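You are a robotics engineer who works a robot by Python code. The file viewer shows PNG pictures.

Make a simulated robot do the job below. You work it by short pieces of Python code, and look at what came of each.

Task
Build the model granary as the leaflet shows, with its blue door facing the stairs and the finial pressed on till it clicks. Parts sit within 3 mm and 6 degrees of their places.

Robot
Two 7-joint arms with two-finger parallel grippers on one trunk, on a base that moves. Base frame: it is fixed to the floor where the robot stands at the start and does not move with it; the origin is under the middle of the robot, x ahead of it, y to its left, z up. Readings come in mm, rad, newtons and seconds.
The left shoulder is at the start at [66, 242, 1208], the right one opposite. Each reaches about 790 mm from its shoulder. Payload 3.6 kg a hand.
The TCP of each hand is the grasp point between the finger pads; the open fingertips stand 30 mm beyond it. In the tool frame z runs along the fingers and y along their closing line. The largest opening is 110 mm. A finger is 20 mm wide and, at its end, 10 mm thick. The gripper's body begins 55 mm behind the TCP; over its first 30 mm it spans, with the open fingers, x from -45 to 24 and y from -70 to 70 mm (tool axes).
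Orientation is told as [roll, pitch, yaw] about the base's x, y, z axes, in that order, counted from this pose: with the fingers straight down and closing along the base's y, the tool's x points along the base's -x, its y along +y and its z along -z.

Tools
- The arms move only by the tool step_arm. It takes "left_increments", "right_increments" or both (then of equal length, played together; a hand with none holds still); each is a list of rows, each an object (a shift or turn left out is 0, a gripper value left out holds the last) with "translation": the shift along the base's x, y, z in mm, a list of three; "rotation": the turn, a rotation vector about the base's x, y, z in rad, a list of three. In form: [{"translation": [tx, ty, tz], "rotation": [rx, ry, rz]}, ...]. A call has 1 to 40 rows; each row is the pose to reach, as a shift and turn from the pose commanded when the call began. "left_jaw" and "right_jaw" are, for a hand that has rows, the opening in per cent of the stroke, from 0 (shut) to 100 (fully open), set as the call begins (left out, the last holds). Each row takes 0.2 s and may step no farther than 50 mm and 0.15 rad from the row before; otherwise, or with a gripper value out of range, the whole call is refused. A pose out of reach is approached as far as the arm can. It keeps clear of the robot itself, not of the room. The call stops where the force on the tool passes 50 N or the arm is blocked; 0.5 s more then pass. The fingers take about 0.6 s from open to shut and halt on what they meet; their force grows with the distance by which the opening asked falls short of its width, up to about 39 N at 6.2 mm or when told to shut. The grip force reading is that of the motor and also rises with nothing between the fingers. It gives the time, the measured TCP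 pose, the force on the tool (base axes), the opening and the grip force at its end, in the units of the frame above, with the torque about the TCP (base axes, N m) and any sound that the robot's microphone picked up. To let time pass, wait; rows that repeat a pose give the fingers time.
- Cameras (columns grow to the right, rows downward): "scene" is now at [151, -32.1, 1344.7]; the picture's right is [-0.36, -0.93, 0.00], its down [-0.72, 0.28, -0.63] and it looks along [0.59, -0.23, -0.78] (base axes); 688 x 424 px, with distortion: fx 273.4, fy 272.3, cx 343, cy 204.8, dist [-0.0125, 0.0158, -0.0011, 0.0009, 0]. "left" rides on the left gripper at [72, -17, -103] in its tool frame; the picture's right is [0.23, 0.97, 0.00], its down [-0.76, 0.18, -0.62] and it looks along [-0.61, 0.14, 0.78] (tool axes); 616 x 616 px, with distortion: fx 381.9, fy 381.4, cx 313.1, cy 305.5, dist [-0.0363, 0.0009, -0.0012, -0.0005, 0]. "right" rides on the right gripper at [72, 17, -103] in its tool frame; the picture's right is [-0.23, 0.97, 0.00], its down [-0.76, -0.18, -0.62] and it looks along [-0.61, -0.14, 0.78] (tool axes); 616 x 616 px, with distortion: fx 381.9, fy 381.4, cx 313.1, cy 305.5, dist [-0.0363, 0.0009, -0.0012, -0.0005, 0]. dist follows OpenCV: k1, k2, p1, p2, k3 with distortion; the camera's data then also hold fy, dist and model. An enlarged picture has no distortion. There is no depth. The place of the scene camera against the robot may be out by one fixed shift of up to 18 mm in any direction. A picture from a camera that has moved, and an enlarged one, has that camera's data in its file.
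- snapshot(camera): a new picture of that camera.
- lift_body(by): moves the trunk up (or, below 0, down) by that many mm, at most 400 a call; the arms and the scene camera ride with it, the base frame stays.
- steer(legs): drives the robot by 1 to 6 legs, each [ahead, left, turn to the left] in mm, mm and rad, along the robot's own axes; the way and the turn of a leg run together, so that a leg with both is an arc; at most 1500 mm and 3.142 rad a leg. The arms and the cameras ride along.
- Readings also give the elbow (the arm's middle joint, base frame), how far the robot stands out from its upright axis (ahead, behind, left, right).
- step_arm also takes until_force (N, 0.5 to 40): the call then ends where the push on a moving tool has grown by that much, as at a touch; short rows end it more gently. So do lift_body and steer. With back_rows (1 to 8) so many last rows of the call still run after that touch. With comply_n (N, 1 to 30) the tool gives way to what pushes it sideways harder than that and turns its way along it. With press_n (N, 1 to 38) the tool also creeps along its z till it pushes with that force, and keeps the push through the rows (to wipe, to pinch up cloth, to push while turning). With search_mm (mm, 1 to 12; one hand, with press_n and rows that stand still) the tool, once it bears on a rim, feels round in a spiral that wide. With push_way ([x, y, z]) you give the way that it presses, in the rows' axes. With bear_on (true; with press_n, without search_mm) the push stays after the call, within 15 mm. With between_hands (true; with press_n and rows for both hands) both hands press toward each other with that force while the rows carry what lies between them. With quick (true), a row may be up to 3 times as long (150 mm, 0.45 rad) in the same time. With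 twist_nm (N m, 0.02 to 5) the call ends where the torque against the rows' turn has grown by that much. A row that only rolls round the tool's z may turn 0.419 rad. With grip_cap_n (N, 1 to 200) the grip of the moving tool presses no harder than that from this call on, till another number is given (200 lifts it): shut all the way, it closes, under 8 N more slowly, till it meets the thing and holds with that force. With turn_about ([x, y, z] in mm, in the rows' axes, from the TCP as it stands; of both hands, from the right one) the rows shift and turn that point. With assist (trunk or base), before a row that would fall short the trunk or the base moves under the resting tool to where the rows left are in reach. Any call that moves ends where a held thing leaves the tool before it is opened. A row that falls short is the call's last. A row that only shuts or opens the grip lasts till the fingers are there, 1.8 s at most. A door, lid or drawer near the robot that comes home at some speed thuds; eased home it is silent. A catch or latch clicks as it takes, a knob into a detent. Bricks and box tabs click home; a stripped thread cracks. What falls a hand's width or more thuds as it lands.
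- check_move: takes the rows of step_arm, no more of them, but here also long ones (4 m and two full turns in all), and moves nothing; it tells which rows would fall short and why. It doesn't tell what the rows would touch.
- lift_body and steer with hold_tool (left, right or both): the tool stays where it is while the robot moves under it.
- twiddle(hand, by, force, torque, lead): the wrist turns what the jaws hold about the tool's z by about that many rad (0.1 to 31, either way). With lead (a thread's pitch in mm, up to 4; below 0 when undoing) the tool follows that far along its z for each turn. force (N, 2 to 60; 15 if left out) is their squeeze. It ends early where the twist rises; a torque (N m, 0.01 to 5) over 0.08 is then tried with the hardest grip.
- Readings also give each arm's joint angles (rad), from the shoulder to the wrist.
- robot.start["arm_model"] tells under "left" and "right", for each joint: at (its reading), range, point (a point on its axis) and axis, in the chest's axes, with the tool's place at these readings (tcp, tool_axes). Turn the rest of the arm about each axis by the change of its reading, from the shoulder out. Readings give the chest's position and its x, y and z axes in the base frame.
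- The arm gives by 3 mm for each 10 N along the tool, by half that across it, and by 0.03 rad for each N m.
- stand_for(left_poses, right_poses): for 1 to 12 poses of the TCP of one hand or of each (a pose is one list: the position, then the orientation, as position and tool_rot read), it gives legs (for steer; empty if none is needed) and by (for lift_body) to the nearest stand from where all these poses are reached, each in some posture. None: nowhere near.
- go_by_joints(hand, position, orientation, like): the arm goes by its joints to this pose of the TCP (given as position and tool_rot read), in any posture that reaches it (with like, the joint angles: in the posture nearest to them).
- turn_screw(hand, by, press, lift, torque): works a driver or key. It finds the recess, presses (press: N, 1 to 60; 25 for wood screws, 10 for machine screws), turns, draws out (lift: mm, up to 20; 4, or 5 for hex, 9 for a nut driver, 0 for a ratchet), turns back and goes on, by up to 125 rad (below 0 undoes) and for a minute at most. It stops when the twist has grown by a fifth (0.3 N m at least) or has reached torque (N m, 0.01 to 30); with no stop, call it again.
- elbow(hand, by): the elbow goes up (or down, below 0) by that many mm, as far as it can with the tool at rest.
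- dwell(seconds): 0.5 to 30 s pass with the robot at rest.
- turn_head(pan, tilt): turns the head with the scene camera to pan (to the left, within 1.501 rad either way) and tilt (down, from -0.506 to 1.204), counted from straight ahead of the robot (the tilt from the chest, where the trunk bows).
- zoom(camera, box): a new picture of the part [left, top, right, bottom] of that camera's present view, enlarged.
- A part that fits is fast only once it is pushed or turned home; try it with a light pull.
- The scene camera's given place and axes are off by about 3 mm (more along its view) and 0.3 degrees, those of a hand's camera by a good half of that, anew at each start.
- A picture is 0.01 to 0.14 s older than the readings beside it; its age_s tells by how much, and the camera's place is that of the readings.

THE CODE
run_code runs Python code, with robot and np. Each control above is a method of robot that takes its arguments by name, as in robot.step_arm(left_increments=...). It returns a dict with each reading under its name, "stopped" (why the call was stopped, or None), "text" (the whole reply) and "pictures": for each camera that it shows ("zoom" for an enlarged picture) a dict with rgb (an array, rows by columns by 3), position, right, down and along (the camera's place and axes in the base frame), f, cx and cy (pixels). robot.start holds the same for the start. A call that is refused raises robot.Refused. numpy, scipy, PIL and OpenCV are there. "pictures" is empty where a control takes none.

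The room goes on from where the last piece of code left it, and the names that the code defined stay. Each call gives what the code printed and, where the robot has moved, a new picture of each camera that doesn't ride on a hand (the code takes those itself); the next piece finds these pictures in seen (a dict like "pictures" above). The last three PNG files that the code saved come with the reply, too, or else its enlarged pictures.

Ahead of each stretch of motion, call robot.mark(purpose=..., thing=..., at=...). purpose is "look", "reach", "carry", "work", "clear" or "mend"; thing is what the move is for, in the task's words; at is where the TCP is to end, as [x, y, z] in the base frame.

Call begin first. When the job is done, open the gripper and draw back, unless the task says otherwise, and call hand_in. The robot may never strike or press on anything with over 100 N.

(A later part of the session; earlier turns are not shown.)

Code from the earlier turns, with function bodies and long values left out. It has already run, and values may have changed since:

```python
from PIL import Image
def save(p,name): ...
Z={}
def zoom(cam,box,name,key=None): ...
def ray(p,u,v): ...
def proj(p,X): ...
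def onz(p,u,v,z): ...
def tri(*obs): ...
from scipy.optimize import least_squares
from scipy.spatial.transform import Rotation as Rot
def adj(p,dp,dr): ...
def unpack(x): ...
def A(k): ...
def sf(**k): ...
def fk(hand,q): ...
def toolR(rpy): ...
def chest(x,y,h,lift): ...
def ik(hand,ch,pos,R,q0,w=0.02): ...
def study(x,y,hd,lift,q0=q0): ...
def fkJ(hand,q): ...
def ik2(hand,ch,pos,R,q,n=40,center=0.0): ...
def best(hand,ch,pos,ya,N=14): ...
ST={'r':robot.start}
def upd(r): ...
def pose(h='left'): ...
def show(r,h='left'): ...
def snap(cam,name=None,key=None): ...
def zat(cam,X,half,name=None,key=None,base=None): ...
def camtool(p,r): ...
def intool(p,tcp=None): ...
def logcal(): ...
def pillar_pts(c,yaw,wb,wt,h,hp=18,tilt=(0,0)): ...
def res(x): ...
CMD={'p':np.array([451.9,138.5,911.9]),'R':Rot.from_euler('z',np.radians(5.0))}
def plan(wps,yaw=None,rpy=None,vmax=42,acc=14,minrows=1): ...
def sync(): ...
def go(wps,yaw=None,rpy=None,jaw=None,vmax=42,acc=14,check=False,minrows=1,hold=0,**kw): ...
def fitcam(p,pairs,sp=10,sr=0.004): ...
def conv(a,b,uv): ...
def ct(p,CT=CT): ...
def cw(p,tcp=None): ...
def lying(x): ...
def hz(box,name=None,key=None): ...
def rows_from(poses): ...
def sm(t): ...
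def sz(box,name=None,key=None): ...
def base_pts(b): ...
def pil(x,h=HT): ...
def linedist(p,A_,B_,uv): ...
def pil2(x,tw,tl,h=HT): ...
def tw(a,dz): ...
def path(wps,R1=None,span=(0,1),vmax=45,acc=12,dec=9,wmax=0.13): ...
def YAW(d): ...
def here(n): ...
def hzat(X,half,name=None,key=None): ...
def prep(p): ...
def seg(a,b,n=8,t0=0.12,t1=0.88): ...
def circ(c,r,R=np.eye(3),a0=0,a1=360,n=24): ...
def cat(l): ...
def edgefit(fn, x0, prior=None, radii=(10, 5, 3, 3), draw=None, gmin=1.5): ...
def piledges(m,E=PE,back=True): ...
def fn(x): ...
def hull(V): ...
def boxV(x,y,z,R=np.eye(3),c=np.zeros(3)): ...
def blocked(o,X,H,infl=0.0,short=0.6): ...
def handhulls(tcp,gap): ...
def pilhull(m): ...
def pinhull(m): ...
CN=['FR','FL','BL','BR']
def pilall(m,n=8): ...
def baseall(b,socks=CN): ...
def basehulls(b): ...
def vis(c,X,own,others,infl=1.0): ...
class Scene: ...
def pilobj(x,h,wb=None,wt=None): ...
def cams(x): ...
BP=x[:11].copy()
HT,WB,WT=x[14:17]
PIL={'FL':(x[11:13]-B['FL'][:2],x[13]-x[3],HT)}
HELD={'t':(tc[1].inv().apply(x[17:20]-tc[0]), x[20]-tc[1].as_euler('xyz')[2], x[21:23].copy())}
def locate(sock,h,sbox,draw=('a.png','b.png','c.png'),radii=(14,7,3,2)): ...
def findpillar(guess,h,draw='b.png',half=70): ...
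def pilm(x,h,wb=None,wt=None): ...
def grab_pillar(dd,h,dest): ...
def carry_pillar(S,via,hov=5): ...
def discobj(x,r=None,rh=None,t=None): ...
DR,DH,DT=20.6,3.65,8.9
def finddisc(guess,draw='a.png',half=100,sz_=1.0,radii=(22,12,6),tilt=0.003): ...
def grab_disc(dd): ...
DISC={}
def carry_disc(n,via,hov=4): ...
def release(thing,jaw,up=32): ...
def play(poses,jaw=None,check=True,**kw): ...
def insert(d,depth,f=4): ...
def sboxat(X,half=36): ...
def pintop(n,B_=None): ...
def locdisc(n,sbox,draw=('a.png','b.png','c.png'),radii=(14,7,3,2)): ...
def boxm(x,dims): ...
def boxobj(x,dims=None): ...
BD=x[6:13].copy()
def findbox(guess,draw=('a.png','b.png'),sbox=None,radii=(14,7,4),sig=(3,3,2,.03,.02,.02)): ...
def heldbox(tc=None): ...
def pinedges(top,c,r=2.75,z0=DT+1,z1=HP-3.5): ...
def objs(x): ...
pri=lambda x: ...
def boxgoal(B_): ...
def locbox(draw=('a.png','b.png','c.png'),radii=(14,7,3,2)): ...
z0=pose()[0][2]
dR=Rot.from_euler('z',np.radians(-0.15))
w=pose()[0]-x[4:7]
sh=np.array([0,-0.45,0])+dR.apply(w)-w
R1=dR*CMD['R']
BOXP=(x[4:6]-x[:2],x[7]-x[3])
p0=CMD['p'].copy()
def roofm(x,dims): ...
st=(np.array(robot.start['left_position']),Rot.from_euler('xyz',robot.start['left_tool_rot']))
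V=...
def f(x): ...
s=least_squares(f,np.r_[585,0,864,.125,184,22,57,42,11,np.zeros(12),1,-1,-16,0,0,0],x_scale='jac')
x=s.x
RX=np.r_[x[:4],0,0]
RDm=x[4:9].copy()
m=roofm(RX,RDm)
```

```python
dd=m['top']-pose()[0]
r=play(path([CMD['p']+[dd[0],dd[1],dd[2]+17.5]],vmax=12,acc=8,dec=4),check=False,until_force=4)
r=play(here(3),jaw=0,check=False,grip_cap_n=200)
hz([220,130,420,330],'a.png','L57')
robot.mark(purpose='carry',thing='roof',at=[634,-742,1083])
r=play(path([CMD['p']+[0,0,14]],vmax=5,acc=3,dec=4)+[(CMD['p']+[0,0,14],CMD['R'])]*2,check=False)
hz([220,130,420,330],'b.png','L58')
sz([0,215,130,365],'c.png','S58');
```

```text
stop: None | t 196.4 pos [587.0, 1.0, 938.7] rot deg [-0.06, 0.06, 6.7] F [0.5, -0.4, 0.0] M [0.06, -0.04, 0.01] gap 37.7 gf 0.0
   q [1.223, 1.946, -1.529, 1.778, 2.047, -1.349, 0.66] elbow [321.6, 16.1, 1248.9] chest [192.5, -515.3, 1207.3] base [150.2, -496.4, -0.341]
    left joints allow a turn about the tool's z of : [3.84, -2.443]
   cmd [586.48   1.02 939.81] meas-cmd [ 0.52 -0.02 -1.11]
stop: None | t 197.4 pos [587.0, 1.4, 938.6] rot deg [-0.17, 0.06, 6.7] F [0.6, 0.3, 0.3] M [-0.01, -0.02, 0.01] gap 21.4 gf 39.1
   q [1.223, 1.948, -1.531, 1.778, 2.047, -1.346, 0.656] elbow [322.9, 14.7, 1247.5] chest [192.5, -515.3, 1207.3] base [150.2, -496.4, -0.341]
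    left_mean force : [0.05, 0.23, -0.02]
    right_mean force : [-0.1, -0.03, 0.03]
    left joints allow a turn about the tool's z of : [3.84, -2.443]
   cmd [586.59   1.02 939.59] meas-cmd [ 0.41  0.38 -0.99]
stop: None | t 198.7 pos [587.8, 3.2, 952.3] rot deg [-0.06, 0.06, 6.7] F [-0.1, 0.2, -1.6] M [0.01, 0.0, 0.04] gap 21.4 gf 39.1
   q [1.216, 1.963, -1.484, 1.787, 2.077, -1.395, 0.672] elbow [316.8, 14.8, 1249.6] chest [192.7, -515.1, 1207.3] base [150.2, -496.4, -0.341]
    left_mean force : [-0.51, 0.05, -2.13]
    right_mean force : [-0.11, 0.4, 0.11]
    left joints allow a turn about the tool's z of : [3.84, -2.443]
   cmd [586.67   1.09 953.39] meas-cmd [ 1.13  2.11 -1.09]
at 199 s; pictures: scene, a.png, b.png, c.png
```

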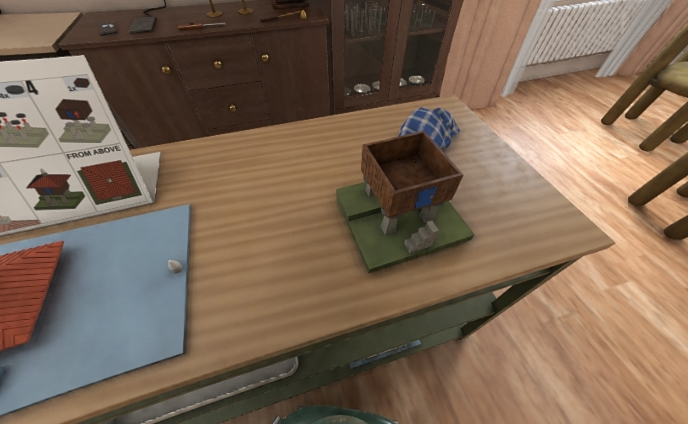

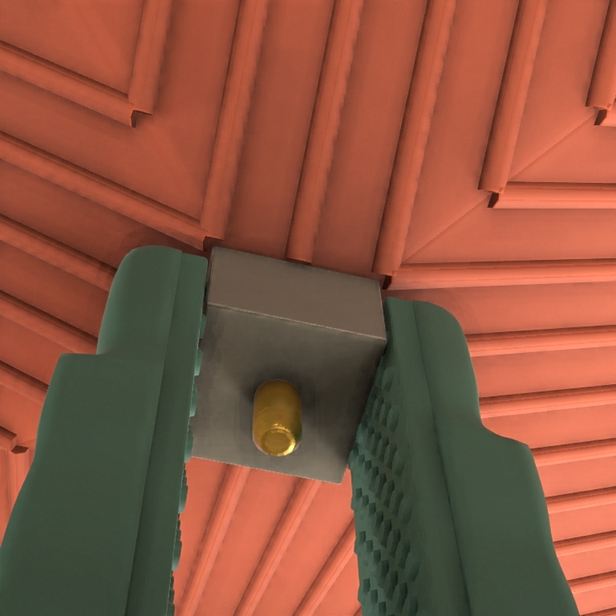

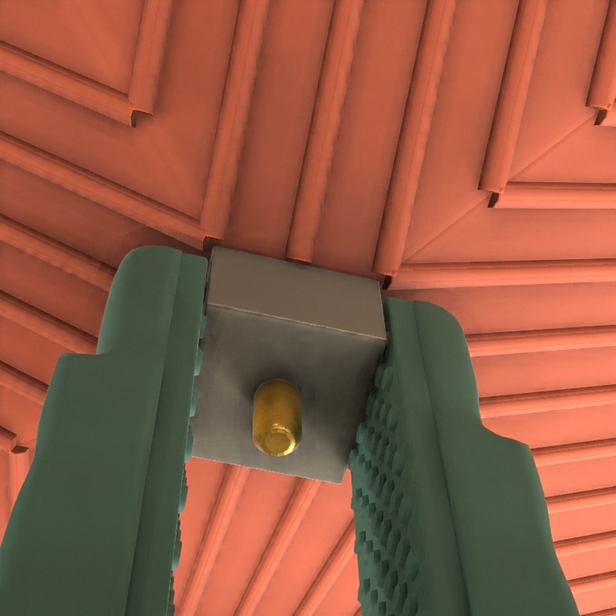

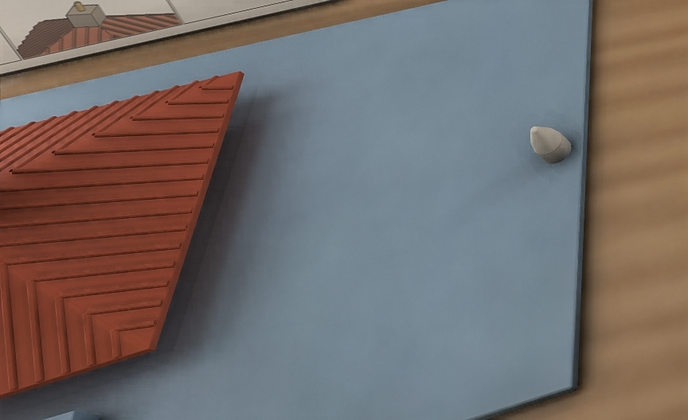

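```python
def roofobj(x,dims=None):
    dims=RDm if dims is None else dims; m=roofm(x,dims); l=[]
    for i in range(4):
        a,b=CN[i],CN[(i+1)%4]; l+=[seg(m['t'+a],m['t'+b],8),seg(m['t'+a],m['b'+a],4,.15,.7)]
    lo=lambda n:m['e'+n]-m['R'][:,2]*EV
    return l,m,lo
EV=4.0
# roof pose in the hand from the cap block and the eave corners
tc=pose(); pw=hz([0,0,616,400],'a.png','L59'); c1=cw(Z['L58'],tc)
x0=np.r_[tc[0]+RX[:3]-[587,1.2,938.7],RX[3],0,0]
def f(x):
    m=roofm(x,RDm); return np.r_[np.concatenate([proj(c1,m[n])-uv for n,uv in dict(tFR=(207,303),tFL=(387,339),tBL=(342,483),bFR=(212,246),bFL=(379,280),pin=(278,441)).items()]),(x[2]-x0[2])/0.5,x[4:6]/0.003,(x[3]-x0[3])/0.003]
s=least_squares(f,x0); x=s.x; print(x[:3]-tc[0],np.degrees(x[3:]),s.fun.round(1))
HELD['r']=(tc[1].inv().apply(x[:3]-tc[0]),tc[1].inv()*Rot.from_matrix(roofm(x,RDm)['R']))
BN=np.r_[634.4,-741.9,864.0,np.radians(5.95)]; B=base_pts(np.r_[BN,BP[4:]])
boxc=np.r_[BN[:2]+BOXP[0],BN[2]+HT+DT]; boxy=BN[3]+BOXP[1]; print(boxc,np.degrees(boxy))
R1=Rot.from_euler('z',boxy-0.003)*HELD['r'][1].inv(); tgt=boxc+[0,0,BD[2]+12.8+6]-R1.apply(HELD['r'][0]); print(tgt,np.degrees(R1.as_euler('xyz')))
p0=CMD['p'].copy()
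ps_=path([p0+[2,-6,45],[605,-120,1070],[625,-320,1112],[632,-560,1124],tgt+[0,10,18],tgt],R1,span=(0.1,0.8),vmax=36,acc=7,dec=6)
r=play(ps_)
sz([335,95,500,280],'b.png','S60'); hz([0,0,616,400],'c.png','L60');
```

```text
[  0.48  -0.29 -76.48] [ 7.04 -0.1  -0.06] [-0.  -0.4 -0.2  0.  -0.4  0.9  1.6 -0.8 -0.5 -0.3 -0.4  0.7 -0.5 -0.6 -0.4  0.7]
[ 634.17 -742.74  936.7 ] 6.5934531569007895
[ 633.77 -742.58 1096.92] [0.05 0.11 6.09]
stop: None | t 204.8 pos [632.7, -743.1, 1097.8] rot deg [0.06, 0.0, 5.67] F [1.0, -0.1, -2.1] M [0.0, 0.0, -0.02] gap 21.4 gf 38.5
   q [1.77, -0.166, -1.356, 0.862, 2.278, -2.213, 2.258] elbow [552.2, -470.3, 1232.1] chest [192.5, -515.8, 1207.8] base [150.2, -496.4, -0.341]
    left joints allow a turn about the tool's z of : [5.585, -1.047]
   cmd [ 633.77 -742.58 1096.92] meas-cmd [-1.07 -0.52  0.88]
at 205 s; pictures: scene, a.png, b.png, c.png
```

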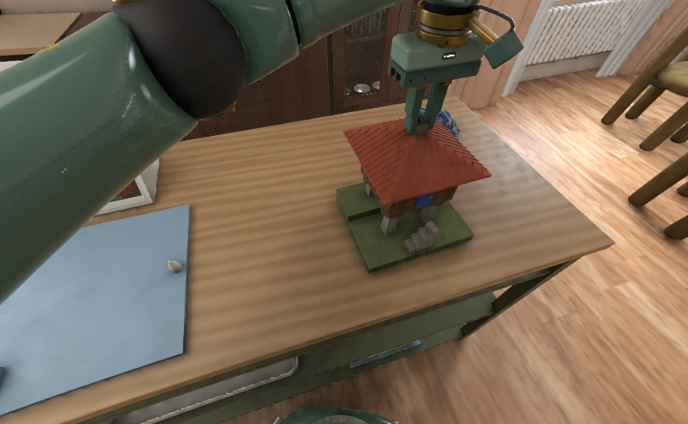

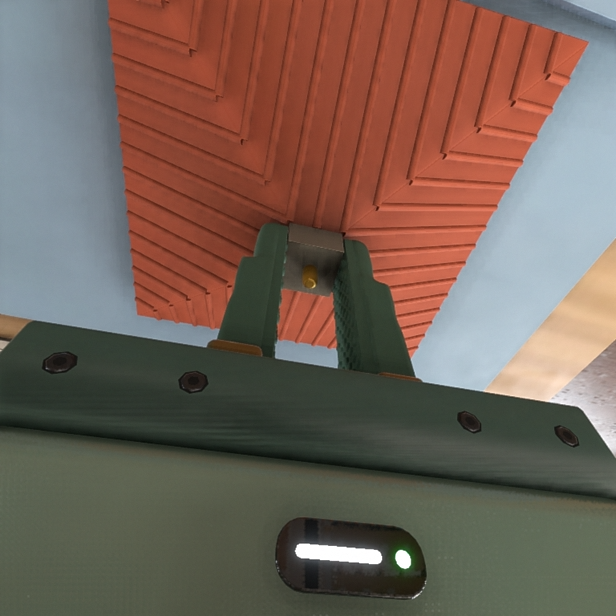

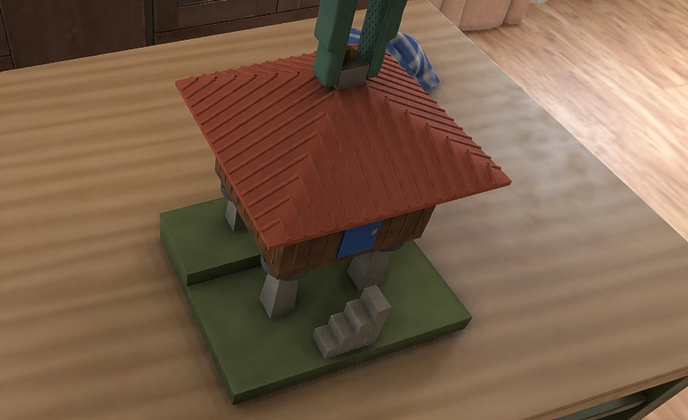

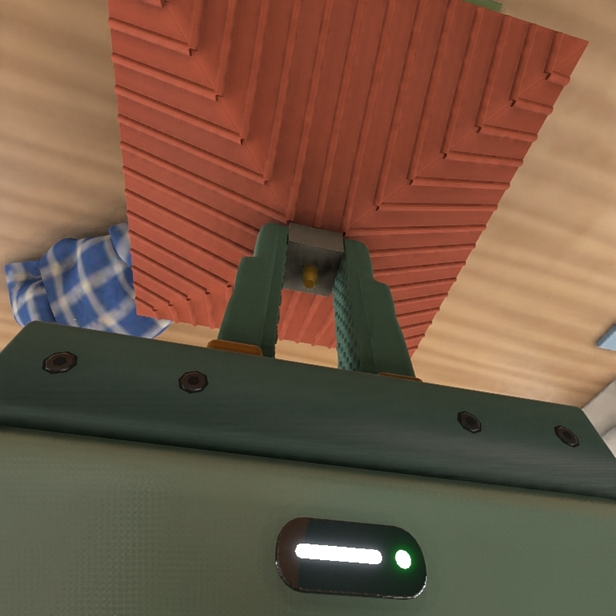

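```python
def mont(ps,name,cols=2):
    ims=[np.clip((p['rgb']/255.)**0.7*280,0,255).astype(np.uint8) for p in ps]
    Image.fromarray(np.hstack(ims) if cols>1 else np.vstack(ims)).save(name)
a=sz([330,105,445,175],None,'S61a'); b=sz([372,160,500,238],None,'S61b'); c=hz([470,0,616,146],None,'L61')
mont([a],'a.png'); mont([b],'b.png'); mont([c],'c.png')
```

```text
at 205 s; pictures: a.png, b.png, c.png
```

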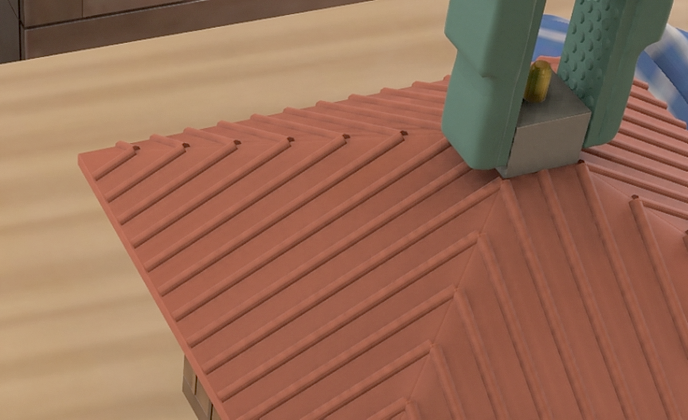

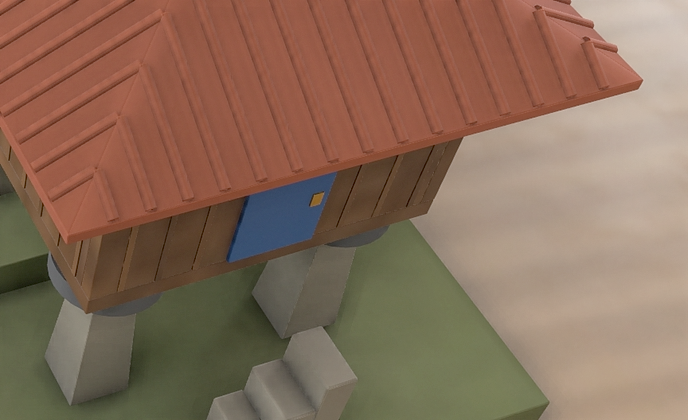

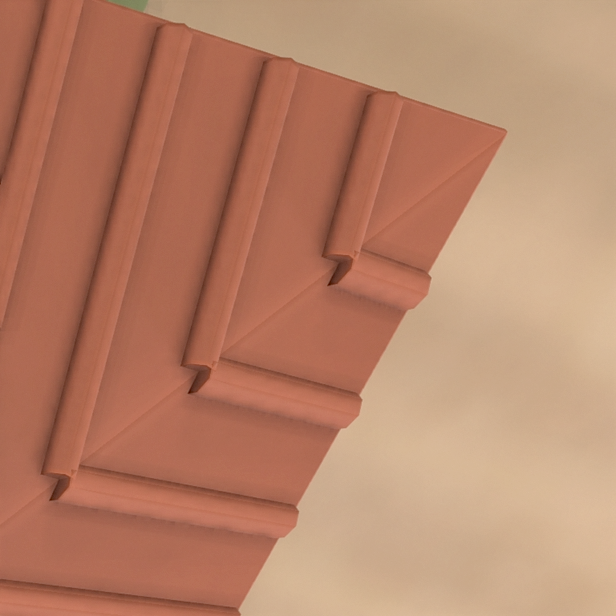

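```python
def roofobj(x,dims,ev):
    m=roofm(x,dims); z=m['R'][:,2]; lo={n:m['e'+n]-z*ev for n in CN}
    l=[seg(lo['FL'],lo['FR'],24,.03,.97),seg(lo['FL'],lo['BL'],24,.03,.97)]
    return (*cat(l),lambda:[hull([m['e'+n] for n in CN]+[lo[n] for n in CN]+[m['b'+n] for n in CN])])
def locroof(pics,pts,x0r,draw,hand=None,radii=(10,5,3,2)):
    tc=pose(); hh=handhulls(tc,ST['r']['left_finger_gap'])
    def objs(x):
        b=np.r_[x[:4],BP[4:]]; B=base_pts(b)
        return [(*baseall(b,[]),lambda:basehulls(b)),boxobj(np.r_[x[:2]+x[19:21],x[2]+HT+DT,x[3]+x[21],0,0]),roofobj(x[4:10],np.r_[x[22],RDm[1],x[24],RDm[3]+x[24]-RDm[2],RDm[4]],x[23])]+[pilobj(np.r_[B[k]+np.r_[o,0],b[3]+dy,0,0],hh_) for k,(o,dy,hh_) in PIL.items()]+[discobj(np.r_[pintop(k,B)+np.r_[o,DT],0,0]) for k,o in DISC.items()]
    def cam(k,x): return adj(Z[k],x[10:13],x[13:16]) if k[0]=='S' else adj(cw(Z[k],tc),np.zeros(3),x[16:19])
    def cams(x): return [(Z[k],cam(k,x),hh,list(range(11))) for k in pics]
    x0=np.r_[BN,x0r,2.5,-1.5,-17,np.radians([.04,-.28,-.31]),0,0,0,BOXP[0],BOXP[1],RDm[0],EV,RDm[2]]
    def pri(x):
        m=roofm(x[4:10],np.r_[x[22],RDm[1],x[24],RDm[3]+x[24]-RDm[2],RDm[4]]); B=base_pts(np.r_[x[:4],BP[4:]]); r=[]
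        for n in CN: m['l'+n]=m['e'+n]-m['R'][:,2]*x[23]
        for k,o in pts.items():
            for n,uv in o.items():
                r+=[linedist(cam(k,x),B['lowFL'],B['lowBL'],uv)] if n=='edge' else list((proj(cam(k,x),m[n])-uv)/1.2)
        return np.r_[r,(x-x0)/np.r_[2,2,1.5,.005,2,2,2,.02,.01,.01,2,2,2,.002,.002,.002,.004,.004,.004,.5,.5,.005,.4,1,.4]]
    s=least_squares(pri,x0,x_scale='jac'); 
    sc=Scene(objs,cams,x0); x=edgefit(sc,x0,pri,radii=radii[:2]); sc.setvis(x); x=edgefit(sc,x,pri,radii=radii[2:],draw=draw)
    bc=np.r_[x[:2]+x[19:21],x[2]+HT+DT+BD[2]]; d=bc-(x[4:7]-[0,0,x[23]])
    print('base',x[:3],round(np.degrees(x[3]),2),'box off',x[19:21],round(np.degrees(x[21]),2),'roof',x[4:7],np.degrees(x[7:10]),'dims',x[22:25],'scene',x[10:13],np.degrees(x[13:19]))
    print('box top - roof underside',d,'yaw',round(np.degrees(x[3]+x[21]-x[7]),2),'pts',pri(x)[:-25].round(1)); return x,d
def heldroof():
    tc=pose(); R=tc[1]*HELD['r'][1]; ya=R.as_euler('xyz')[2]; tl=(R*Rot.from_euler('z',-ya)).as_rotvec()
    return np.r_[tc[0]+tc[1].apply(HELD['r'][0]),ya,tl[:2]]
HP_=dict(L58=dict(tFR=(207,303),tFL=(387,339),tBL=(342,483),bFR=(212,246),bFL=(379,280),pin=(278,441)),L60=dict(eBR=(137,315)))
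pts=dict(S61a=dict(eBL=(79,153),lBL=(79,164),tFL=(519,128),tFR=(589,110),bFL=(506,178),bFR=(581,160),pin=(540,64)),S61b=dict(eFL=(66,234),lFL=(68,243),eFR=(643,79),lFR=(638,89)),L61=dict(eFL=(508,130),edge=(146,6)),**HP_)
x,d=locroof(['S60','S61a','S61b'],pts,heldroof(),['a.png','b.png','c.png'])
```

```text
edges used 418 of 431 median |r| 0.29 >1.5px 41
edges used 413 of 429 median |r| 0.25 >1.5px 14
base [ 633.75 -742.6   864.62] 5.92 box off [-0.31 -1.17] 0.3 roof [ 633.21 -742.88 1021.1 ] [5.6  0.25 0.15] dims [185.75   4.14  59.19] scene [  2.19  -2.17 -15.54] [ 0.04 -0.15 -0.3   0.18  0.01 -0.27]
box top - roof underside [  0.24  -0.89 -14.7 ] yaw 0.62 pts [-1.  -0.  -1.   0.2 -2.2 -1.   1.9  0.8 -1.8  0.1 -3.6  1.9  1.3 -0.8  1.3  0.3 -1.9  0.9  0.5 -0.2 -0.2 -0.2 -0.1 -0.   0.   0.6 -0.4 -0.   0.3 -0.5  0.4  2.1 -1.
  0.  -0.3 -0.2  0.4  0.7 -0.1]
at 205 s; pictures: a.png, b.png, c.png
```

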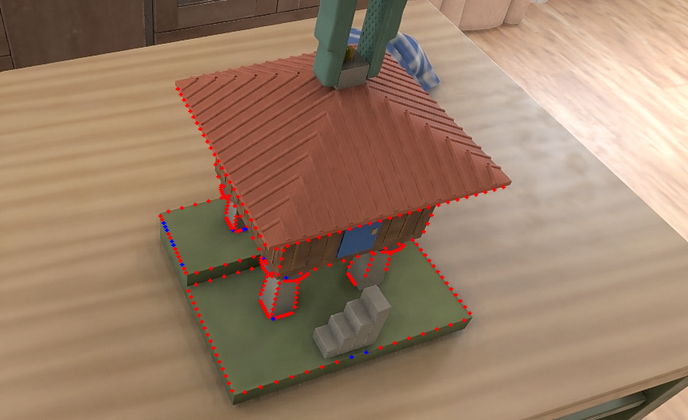

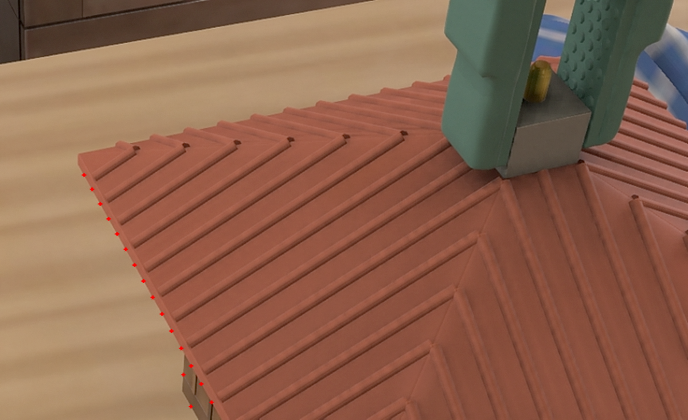

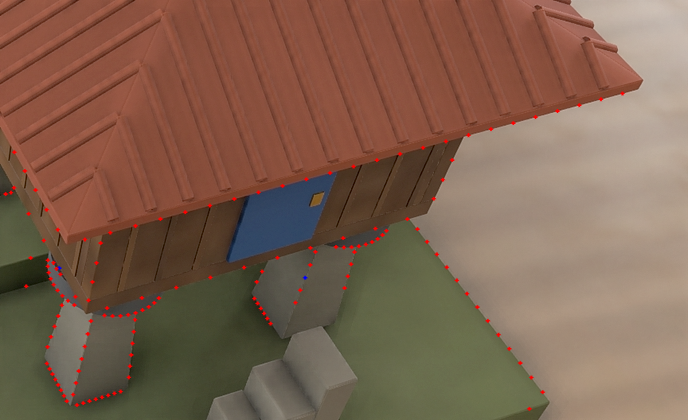

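```python
BOXP=(x[19:21].copy(),x[21]); z0=pose()[0][2]; p0=CMD['p'].copy(); R1=YAW(0.55)*CMD['R']
r=play([(p0+[0.3,-0.4,-z],R1) for z in (1.5,4,6,8,10.5,13,14.7,16,17.2,18.2)],check=False,until_force=5); print('sank',z0-pose()[0][2])
sz([335,95,500,280],None,'S62'); a=sz([330,110,445,180],None,'S62a'); b=sz([372,160,500,238],None,'S62b')
x,d=locroof(['S62','S62a','S62b'],HP_,heldroof(),['a.png','b.png','c.png'])
```

```text
stop: stopped in row 9 (left hand): the force on the tool changed by as much as was asked; the commanded pose now lies on the row's line, as far along as the tool got | t 207.1 pos [635.6, -744.9, 1083.3] rot deg [0.0, 0.06, 6.13] F [0.1, 0.7, -1.0] M [-0.07, -0.06, 0.01] gap 21.4 gf 39.0
   q [1.744, -0.166, -1.363, 0.866, 2.239, -2.182, 2.248] elbow [548.8, -470.3, 1226.3] chest [192.6, -515.7, 1207.8] base [150.2, -496.4, -0.341]
    left joints allow a turn about the tool's z of : [5.585, -1.047]
    stopped in row 9 (left hand) : the force on the tool changed by as much as was asked; the commanded pose now lies on the row's line, as far along as the tool got
   cmd [ 635.6 -744.9 1083.3] meas-cmd [0. 0. 0.]
sank 14.5
edges used 415 of 429 median |r| 0.33 >1.5px 59
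edges used 418 of 436 median |r| 0.26 >1.5px 11
base [ 634.62 -742.63  864.44] 6.0 box off [ 0.86 -1.22] 0.21 roof [ 636.09 -744.65 1006.29] [6.18 0.11 0.07] dims [185.81   4.29  59.26] scene [  3.35  -2.14 -16.64] [-0.01 -0.18 -0.3   0.13  0.05 -0.07]
box top - roof underside [-0.61  0.8   0.08] yaw 0.03 pts [ 0.8 -0.5 -0.   0.2 -0.6  0.3  2.1 -0.8 -0.2  0.  -0.1  0.1  0.3  0.1]
at 207 s; pictures: scene, a.png, b.png, c.png
```

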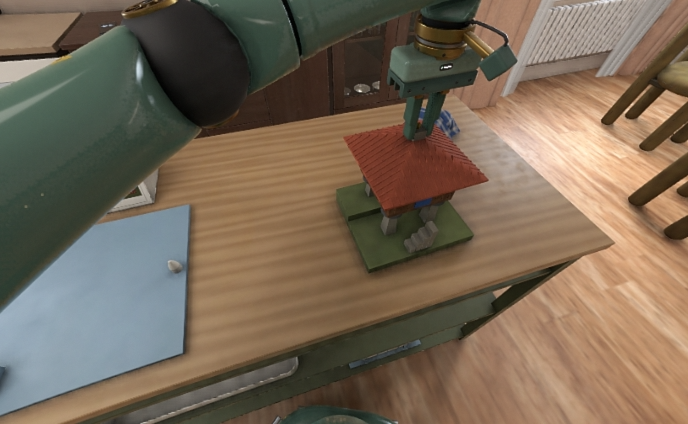

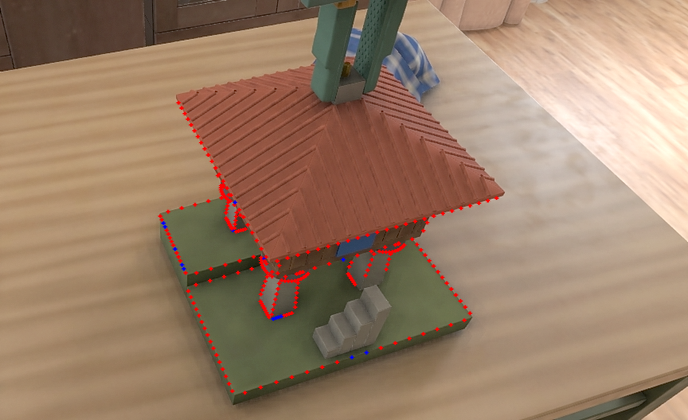

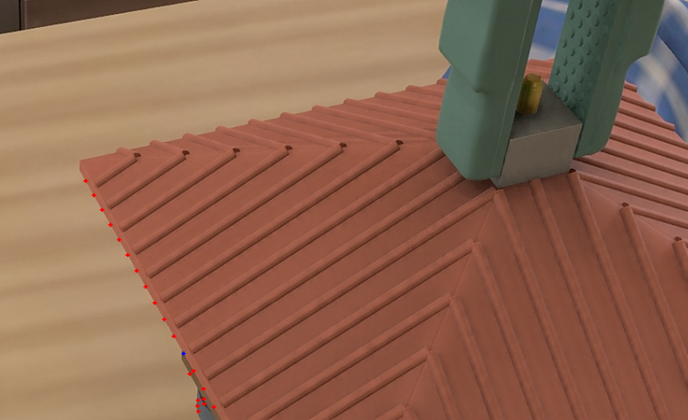

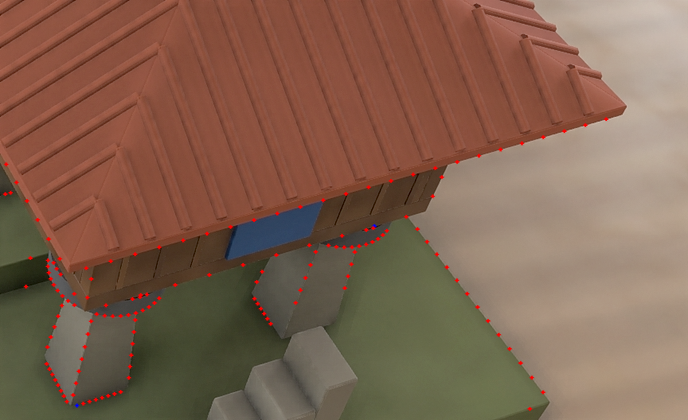

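```python
robot.mark(purpose='carry',thing='roof',at=(CMD['p']+[-1.4,1.9,0]).tolist())
BOXP=(x[19:21].copy(),x[21]); p0=CMD['p'].copy()
r=play([(p0+[-0.5,0.7,0.5],CMD['R']),(p0+[-1.4,1.8,0.5],CMD['R']),(p0+[-1.4,1.8,-0.3],CMD['R'])],check=False)
sz([335,95,500,280],None,'S63'); a=sz([330,110,445,180],None,'S63a'); b=sz([372,160,500,238],None,'S63b')
x,d=locroof(['S63','S63a','S63b'],HP_,heldroof(),['a.png','b.png','c.png']); print('roof - base',x[4:6]-x[:2])
```

```text
stop: None | t 207.7 pos [631.9, -741.3, 1084.5] rot deg [0.0, 0.06, 6.13] F [0.5, -1.0, -1.9] M [-0.07, -0.11, 0.01] gap 21.4 gf 38.9
   q [1.744, -0.148, -1.367, 0.901, 2.25, -2.183, 2.267] elbow [552.8, -463.7, 1226.3] chest [192.7, -515.8, 1207.8] base [150.2, -496.4, -0.341]
    left joints allow a turn about the tool's z of : [5.585, -1.047]
   cmd [ 634.2 -743.1 1083. ] meas-cmd [-2.3  1.8  1.5]
edges used 407 of 420 median |r| 0.33 >1.5px 56
edges used 384 of 405 median |r| 0.26 >1.5px 7
base [ 633.38 -742.37  863.72] 5.96 box off [0.29 0.41] 0.2 roof [ 632.41 -740.81 1007.64] [6.23 0.18 0.09] dims [185.79   4.05  59.23] scene [  3.03  -2.2  -15.96] [ 0.05 -0.01 -0.3   0.21  0.02 -0.06]
box top - roof underside [ 1.25 -1.14 -2.23] yaw -0.08 pts [ 0.7 -0.4 -0.   0.2 -0.5  0.3  2.1 -0.8 -0.2 -0.1 -0.1  0.3  0.5  0.1]
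roof - base [-0.96  1.56]
at 208 s; pictures: scene, a.png, b.png, c.png
```

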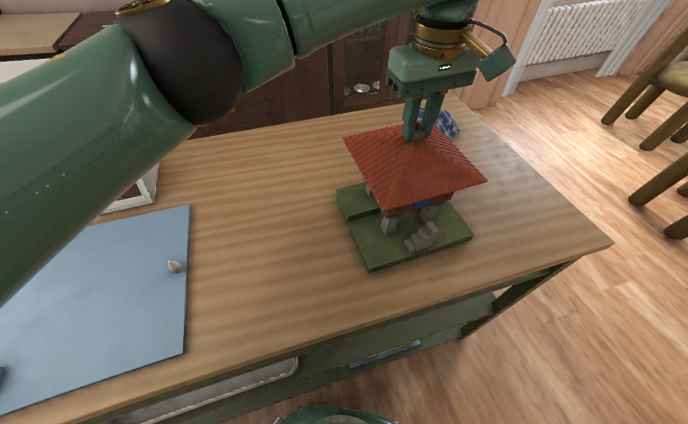

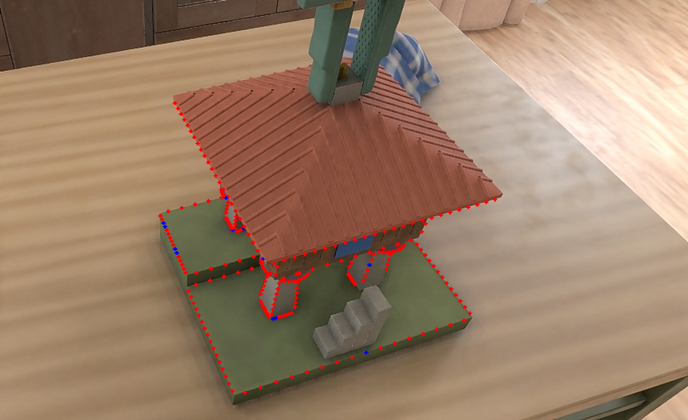

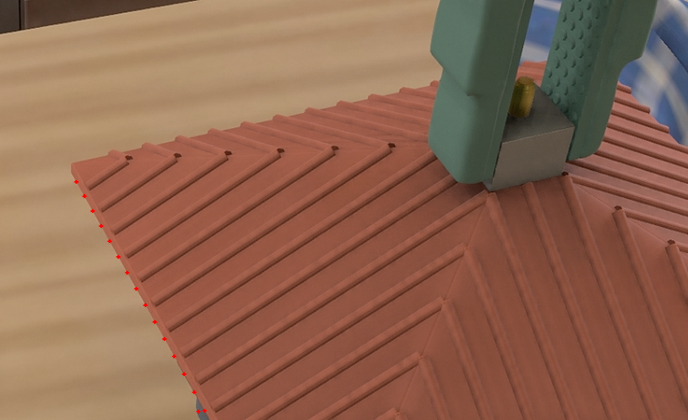

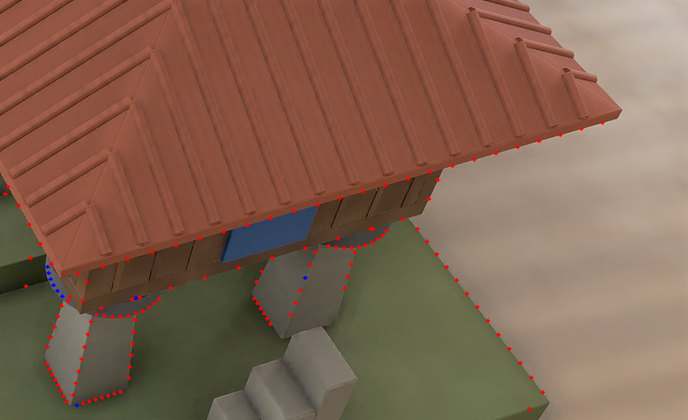

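```python
p0=CMD['p'].copy(); z0=pose()[0][2]
r=play([(p0+[0.1,-0.1,-z],CMD['R']) for z in (0.8,1.6,2.4,3.2)],check=False,until_force=2.5); print('sank',z0-pose()[0][2])
r=release('roof',34,up=38)
sz([335,95,500,280],None,'S64'); a=sz([330,110,445,180],None,'S64a'); b=sz([372,160,500,238],None,'S64b')
hz([0,0,616,400],'a.png','L64'); hz([240,130,400,290],'b.png','L64b'); mont([a],'c.png')
```

```text
stop: stopped in row 3 (left hand): the force on the tool changed by as much as was asked; the commanded pose now lies on the row's line, as far along as the tool got | t 209.0 pos [634.9, -742.8, 1083.2] rot deg [0.0, 0.06, 6.13] F [-0.3, 1.4, -0.8] M [-0.03, 0.02, -0.02] gap 21.4 gf 39.0
   q [1.744, -0.155, -1.365, 0.887, 2.244, -2.182, 2.258] elbow [550.5, -470.2, 1224.3] chest [192.5, -515.6, 1207.8] base [150.2, -496.4, -0.341]
    left joints allow a turn about the tool's z of : [5.585, -1.047]
    stopped in row 3 (left hand) : the force on the tool changed by as much as was asked; the commanded pose now lies on the row's line, as far along as the tool got
   cmd [ 634.9 -742.8 1083.2] meas-cmd [0. 0. 0.]
sank 1.2999999999999545
stop: None | t 211.0 pos [634.0, -741.2, 1122.6] rot deg [0.0, 0.17, 6.13] F [0.1, -0.4, 0.2] M [-0.02, 0.03, -0.01] gap 34.3 gf 0.1
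   q [1.822, -0.171, -1.356, 0.836, 2.344, -2.255, 2.283] elbow [548.2, -474.2, 1250.6] chest [192.5, -515.6, 1207.8] base [150.2, -496.4, -0.341]
    left joints allow a turn about the tool's z of : [5.585, -1.047]
   cmd [ 634.9 -742.8 1121.2] meas-cmd [-0.9  1.6  1.4]
at 211 s; pictures: scene, a.png, b.png, c.png
```

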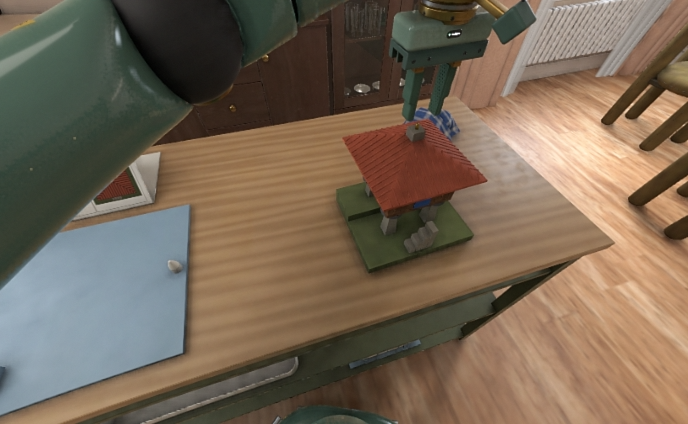

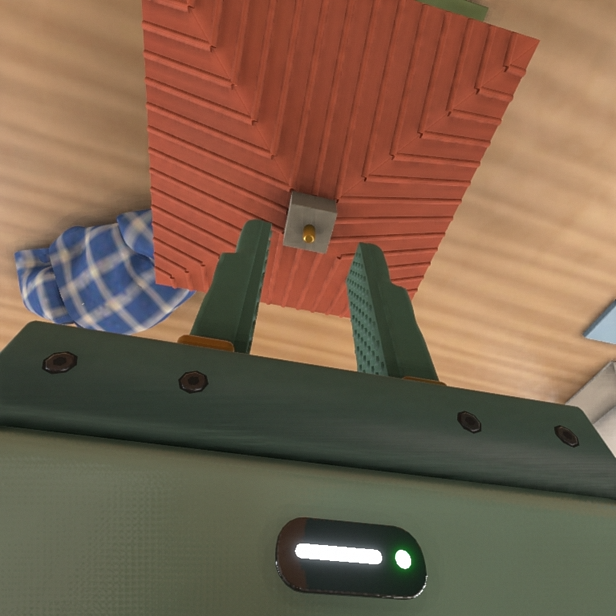

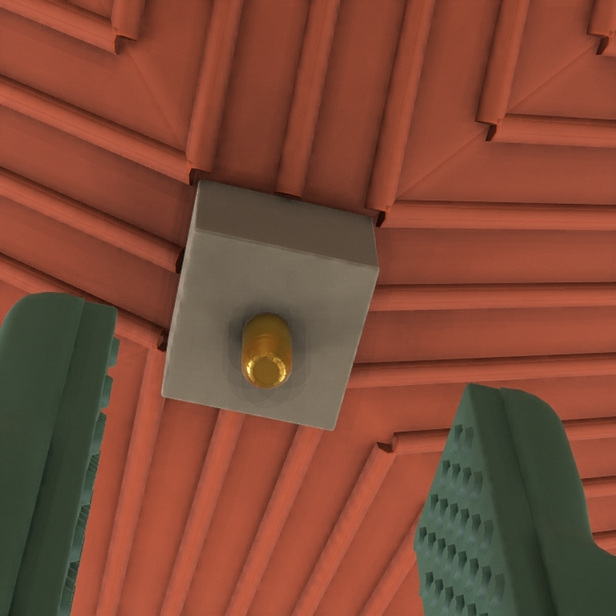

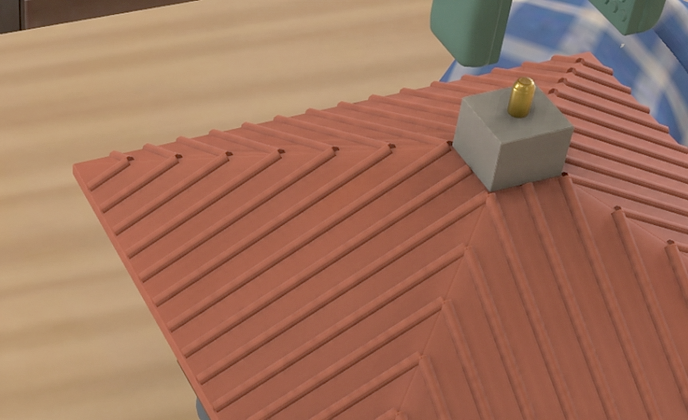

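```python
p=hz([450,0,560,110],None,'L64c'); mont([p],'a.png')
pts=dict(L64b=dict(tFR=(193,230),tFL=(380,268),tBL=(334,430),tBR=(162,395),bFR=(199,180),bFL=(373,218),pin=(266,370)),L64=dict(eFL=(539,41),eBR=(156,284)),S64a=dict(eBL=(73,163),eBR=(589,51),tFL=(499,141),tFR=(574,124),tBL=(461,99),pin=(526,81)))
x,d=locroof(['S64','S64a','S64b'],pts,np.r_[633.5,-742,1005.8,np.radians(6.2),0,0],['b.png','c.png']); print('roof - base',x[4:6]-x[:2])
```

```text
edges used 405 of 418 median |r| 0.32 >1.5px 47
edges used 396 of 409 median |r| 0.27 >1.5px 12
base [ 633.21 -742.24  864.81] 6.0 box off [0.56 0.12] 0.12 roof [ 633.65 -741.77 1007.18] [6.18 0.08 0.33] dims [185.73   4.18  59.56] scene [  3.19  -2.63 -13.9 ] [ 0.12  0.05 -0.3   0.02  0.46 -0.13]
box top - roof underside [ 0.12 -0.35 -0.55] yaw -0.06 pts [ 1.6 -1.9 -1.1  0.2 -0.7  0.2  0.1  0.4  1.7 -0.8 -0.8 -0.4  0.5  0.1 -0.   0.5  0.5 -0.2 -0.4  0.   0.2 -0.9  1.5  0.3 -0.3  0.6  0.7 -3.2 -1.1 -1.9]
roof - base [0.44 0.47]
at 211 s; pictures: a.png, b.png, c.png
```

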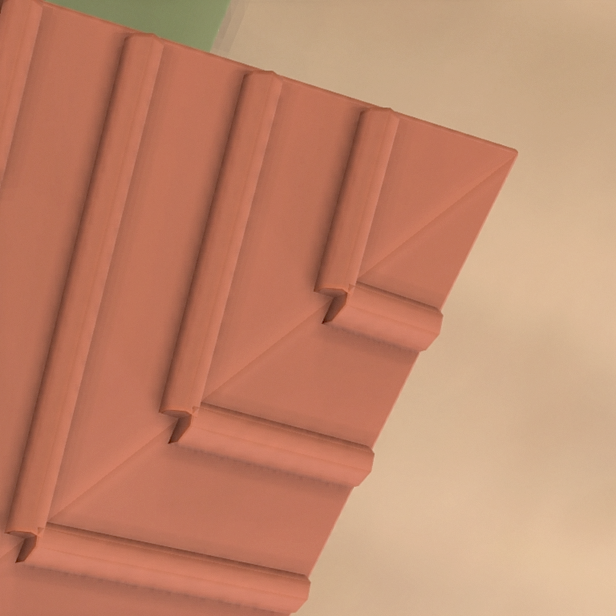

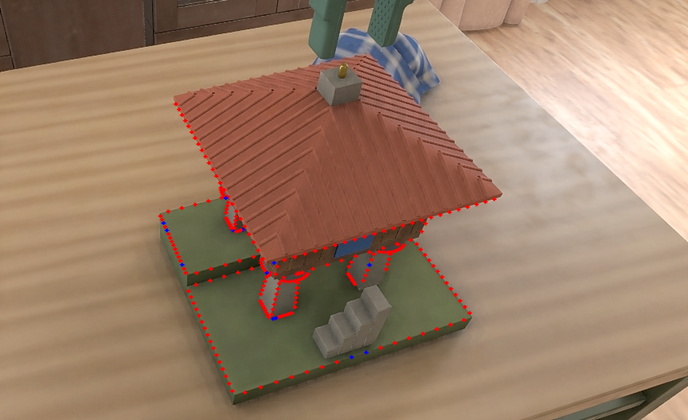

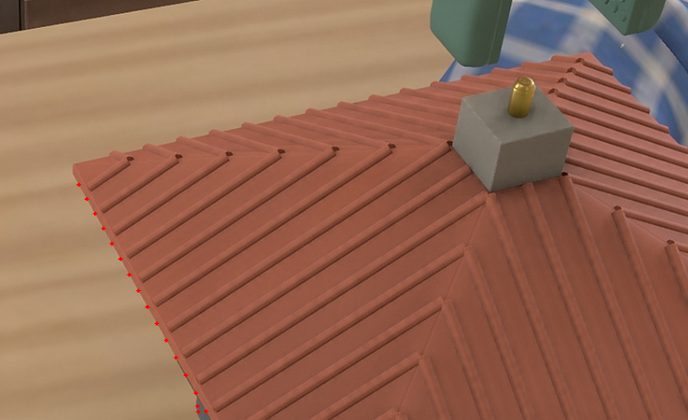

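```python
RP=x[4:10].copy(); CAP=roofm(RP,RDm)['top']; print(CAP)
robot.mark(purpose='reach',thing='finial',at=[593.3,-287.3,881.5])
r=play(path([[630,-680,1122],[618,-520,1085],[600,-340,1000],[594,-292,952],[593.3,-287.3,928]],YAW(6),acc=12,dec=8))
hzat([593.3,-287.3,868],50,'a.png','L70')
zat('scene',[593,-287,885],22,'b.png','S70');
```

```text
[ 634.   -741.86 1066.42]
stop: None | t 214.6 pos [592.5, -284.8, 925.4] rot deg [0.06, 0.17, 6.13] F [1.4, -1.0, -0.1] M [0.01, -0.02, -0.01] gap 34.3 gf 0.0
   q [1.152, 1.41, -1.306, 2.25, 1.845, -1.691, 1.815] elbow [459.2, -32.4, 1171.8] chest [195.0, -514.2, 1206.6] base [150.2, -496.4, -0.341]
    left joints allow a turn about the tool's z of : [4.712, -1.047]
   cmd [ 593.3 -287.3  928. ] meas-cmd [-0.8  2.5 -2.6]
at 215 s; pictures: scene, a.png, b.png
```

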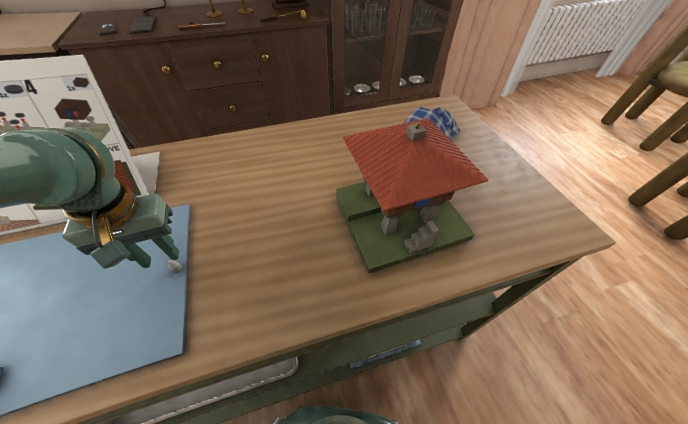

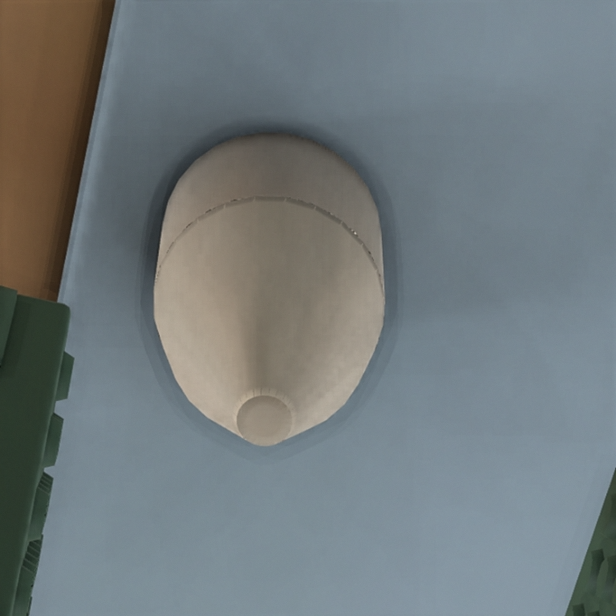

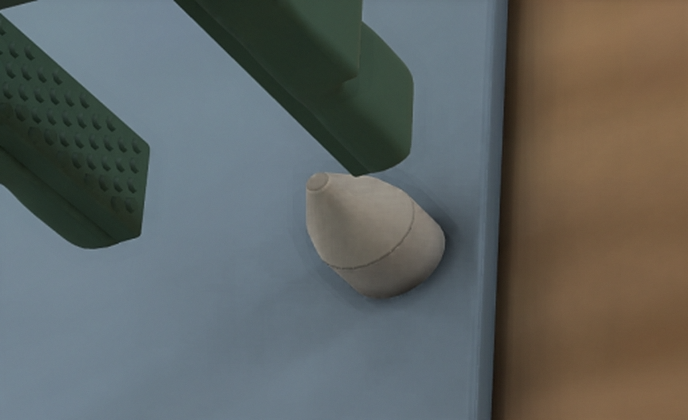

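```python
def finobj(x,dims):
    r,h1,rt,H=dims; R=Rot.from_rotvec([x[3],x[4],0]).as_matrix(); c=np.array(x[:3]); z=R[:,2]
    a=circ(c,r,R,n=40); b=circ(c+z*h1,r,R,n=40); t=circ(c+z*H,rt,R,n=16); mid=circ(c+z*(h1+0.5*(H-h1)),r*0.72,R,n=20)
    return (*cat([a,b,t]),lambda:[hull(np.vstack([a[0],b[0],t[0],mid[0]]))])
tc=Z['L70']['tcp']; p=Z['L70']; c=cw(p); hh=handhulls(tc,34.3)
print(onz(c,263,420,884.3),[onz(c,*uv,849.7) for uv in[(272,134)]],[onz(c,*uv,863) for uv in [(155,295),(385,305),(268,198)]])
g=onz(c,263,420,884.3); x0=np.r_[g[:2],849.7,0,0,8.8,13,1.8,34.6,2.5,0,-17]
ps=Z['S70']
def f(x):
    cs=adj(ps,x[9:12],np.radians([.0,-.2,-.3])); return np.r_[proj(c,x[:3]+[0,0,x[8]])-(263,420),proj(cs,x[:3]+[0,0,x[8]])-(317,181),(x-x0)/[2,2,.5,1,1,1,1,1,.5,2,3,2]]
x0=least_squares(f,x0).x; xs=x0.copy()
pri=lambda x:(x-xs)/[2,2,.3,.001,.001,1,2,.5,1,2,2,2]
sc=Scene(lambda x:[finobj(x[:5],x[5:9])],lambda x:[(p,c,hh,[0]),(ps,adj(ps,x[9:12],np.radians([.0,-.2,-.3])),hh,[0])],x0)
x=edgefit(sc,x0,pri,radii=(14,8,4,2),draw=['a.png','b.png']); print(x,'base - tcp',x[:3]-tc[0]); FD=x[5:9].copy(); FX=x[:5].copy()
```

```text
[ 593.58 -288.73  884.3 ] [array([ 586.83, -291.01,  849.7 ])] [array([ 596.77, -296.84,  863.  ]), array([ 591.81, -280.02,  863.  ]), array([ 586.72, -291.08,  863.  ])]
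edges used 126 of 129 median |r| 0.27 >1.5px 2
[ 595.   -288.36  849.67   -0.      0.      8.78   13.8     1.94   31.79    0.99    2.67  -18.4 ] base - tcp [  2.5   -3.56 -75.73]
at 215 s; pictures: a.png, b.png
```

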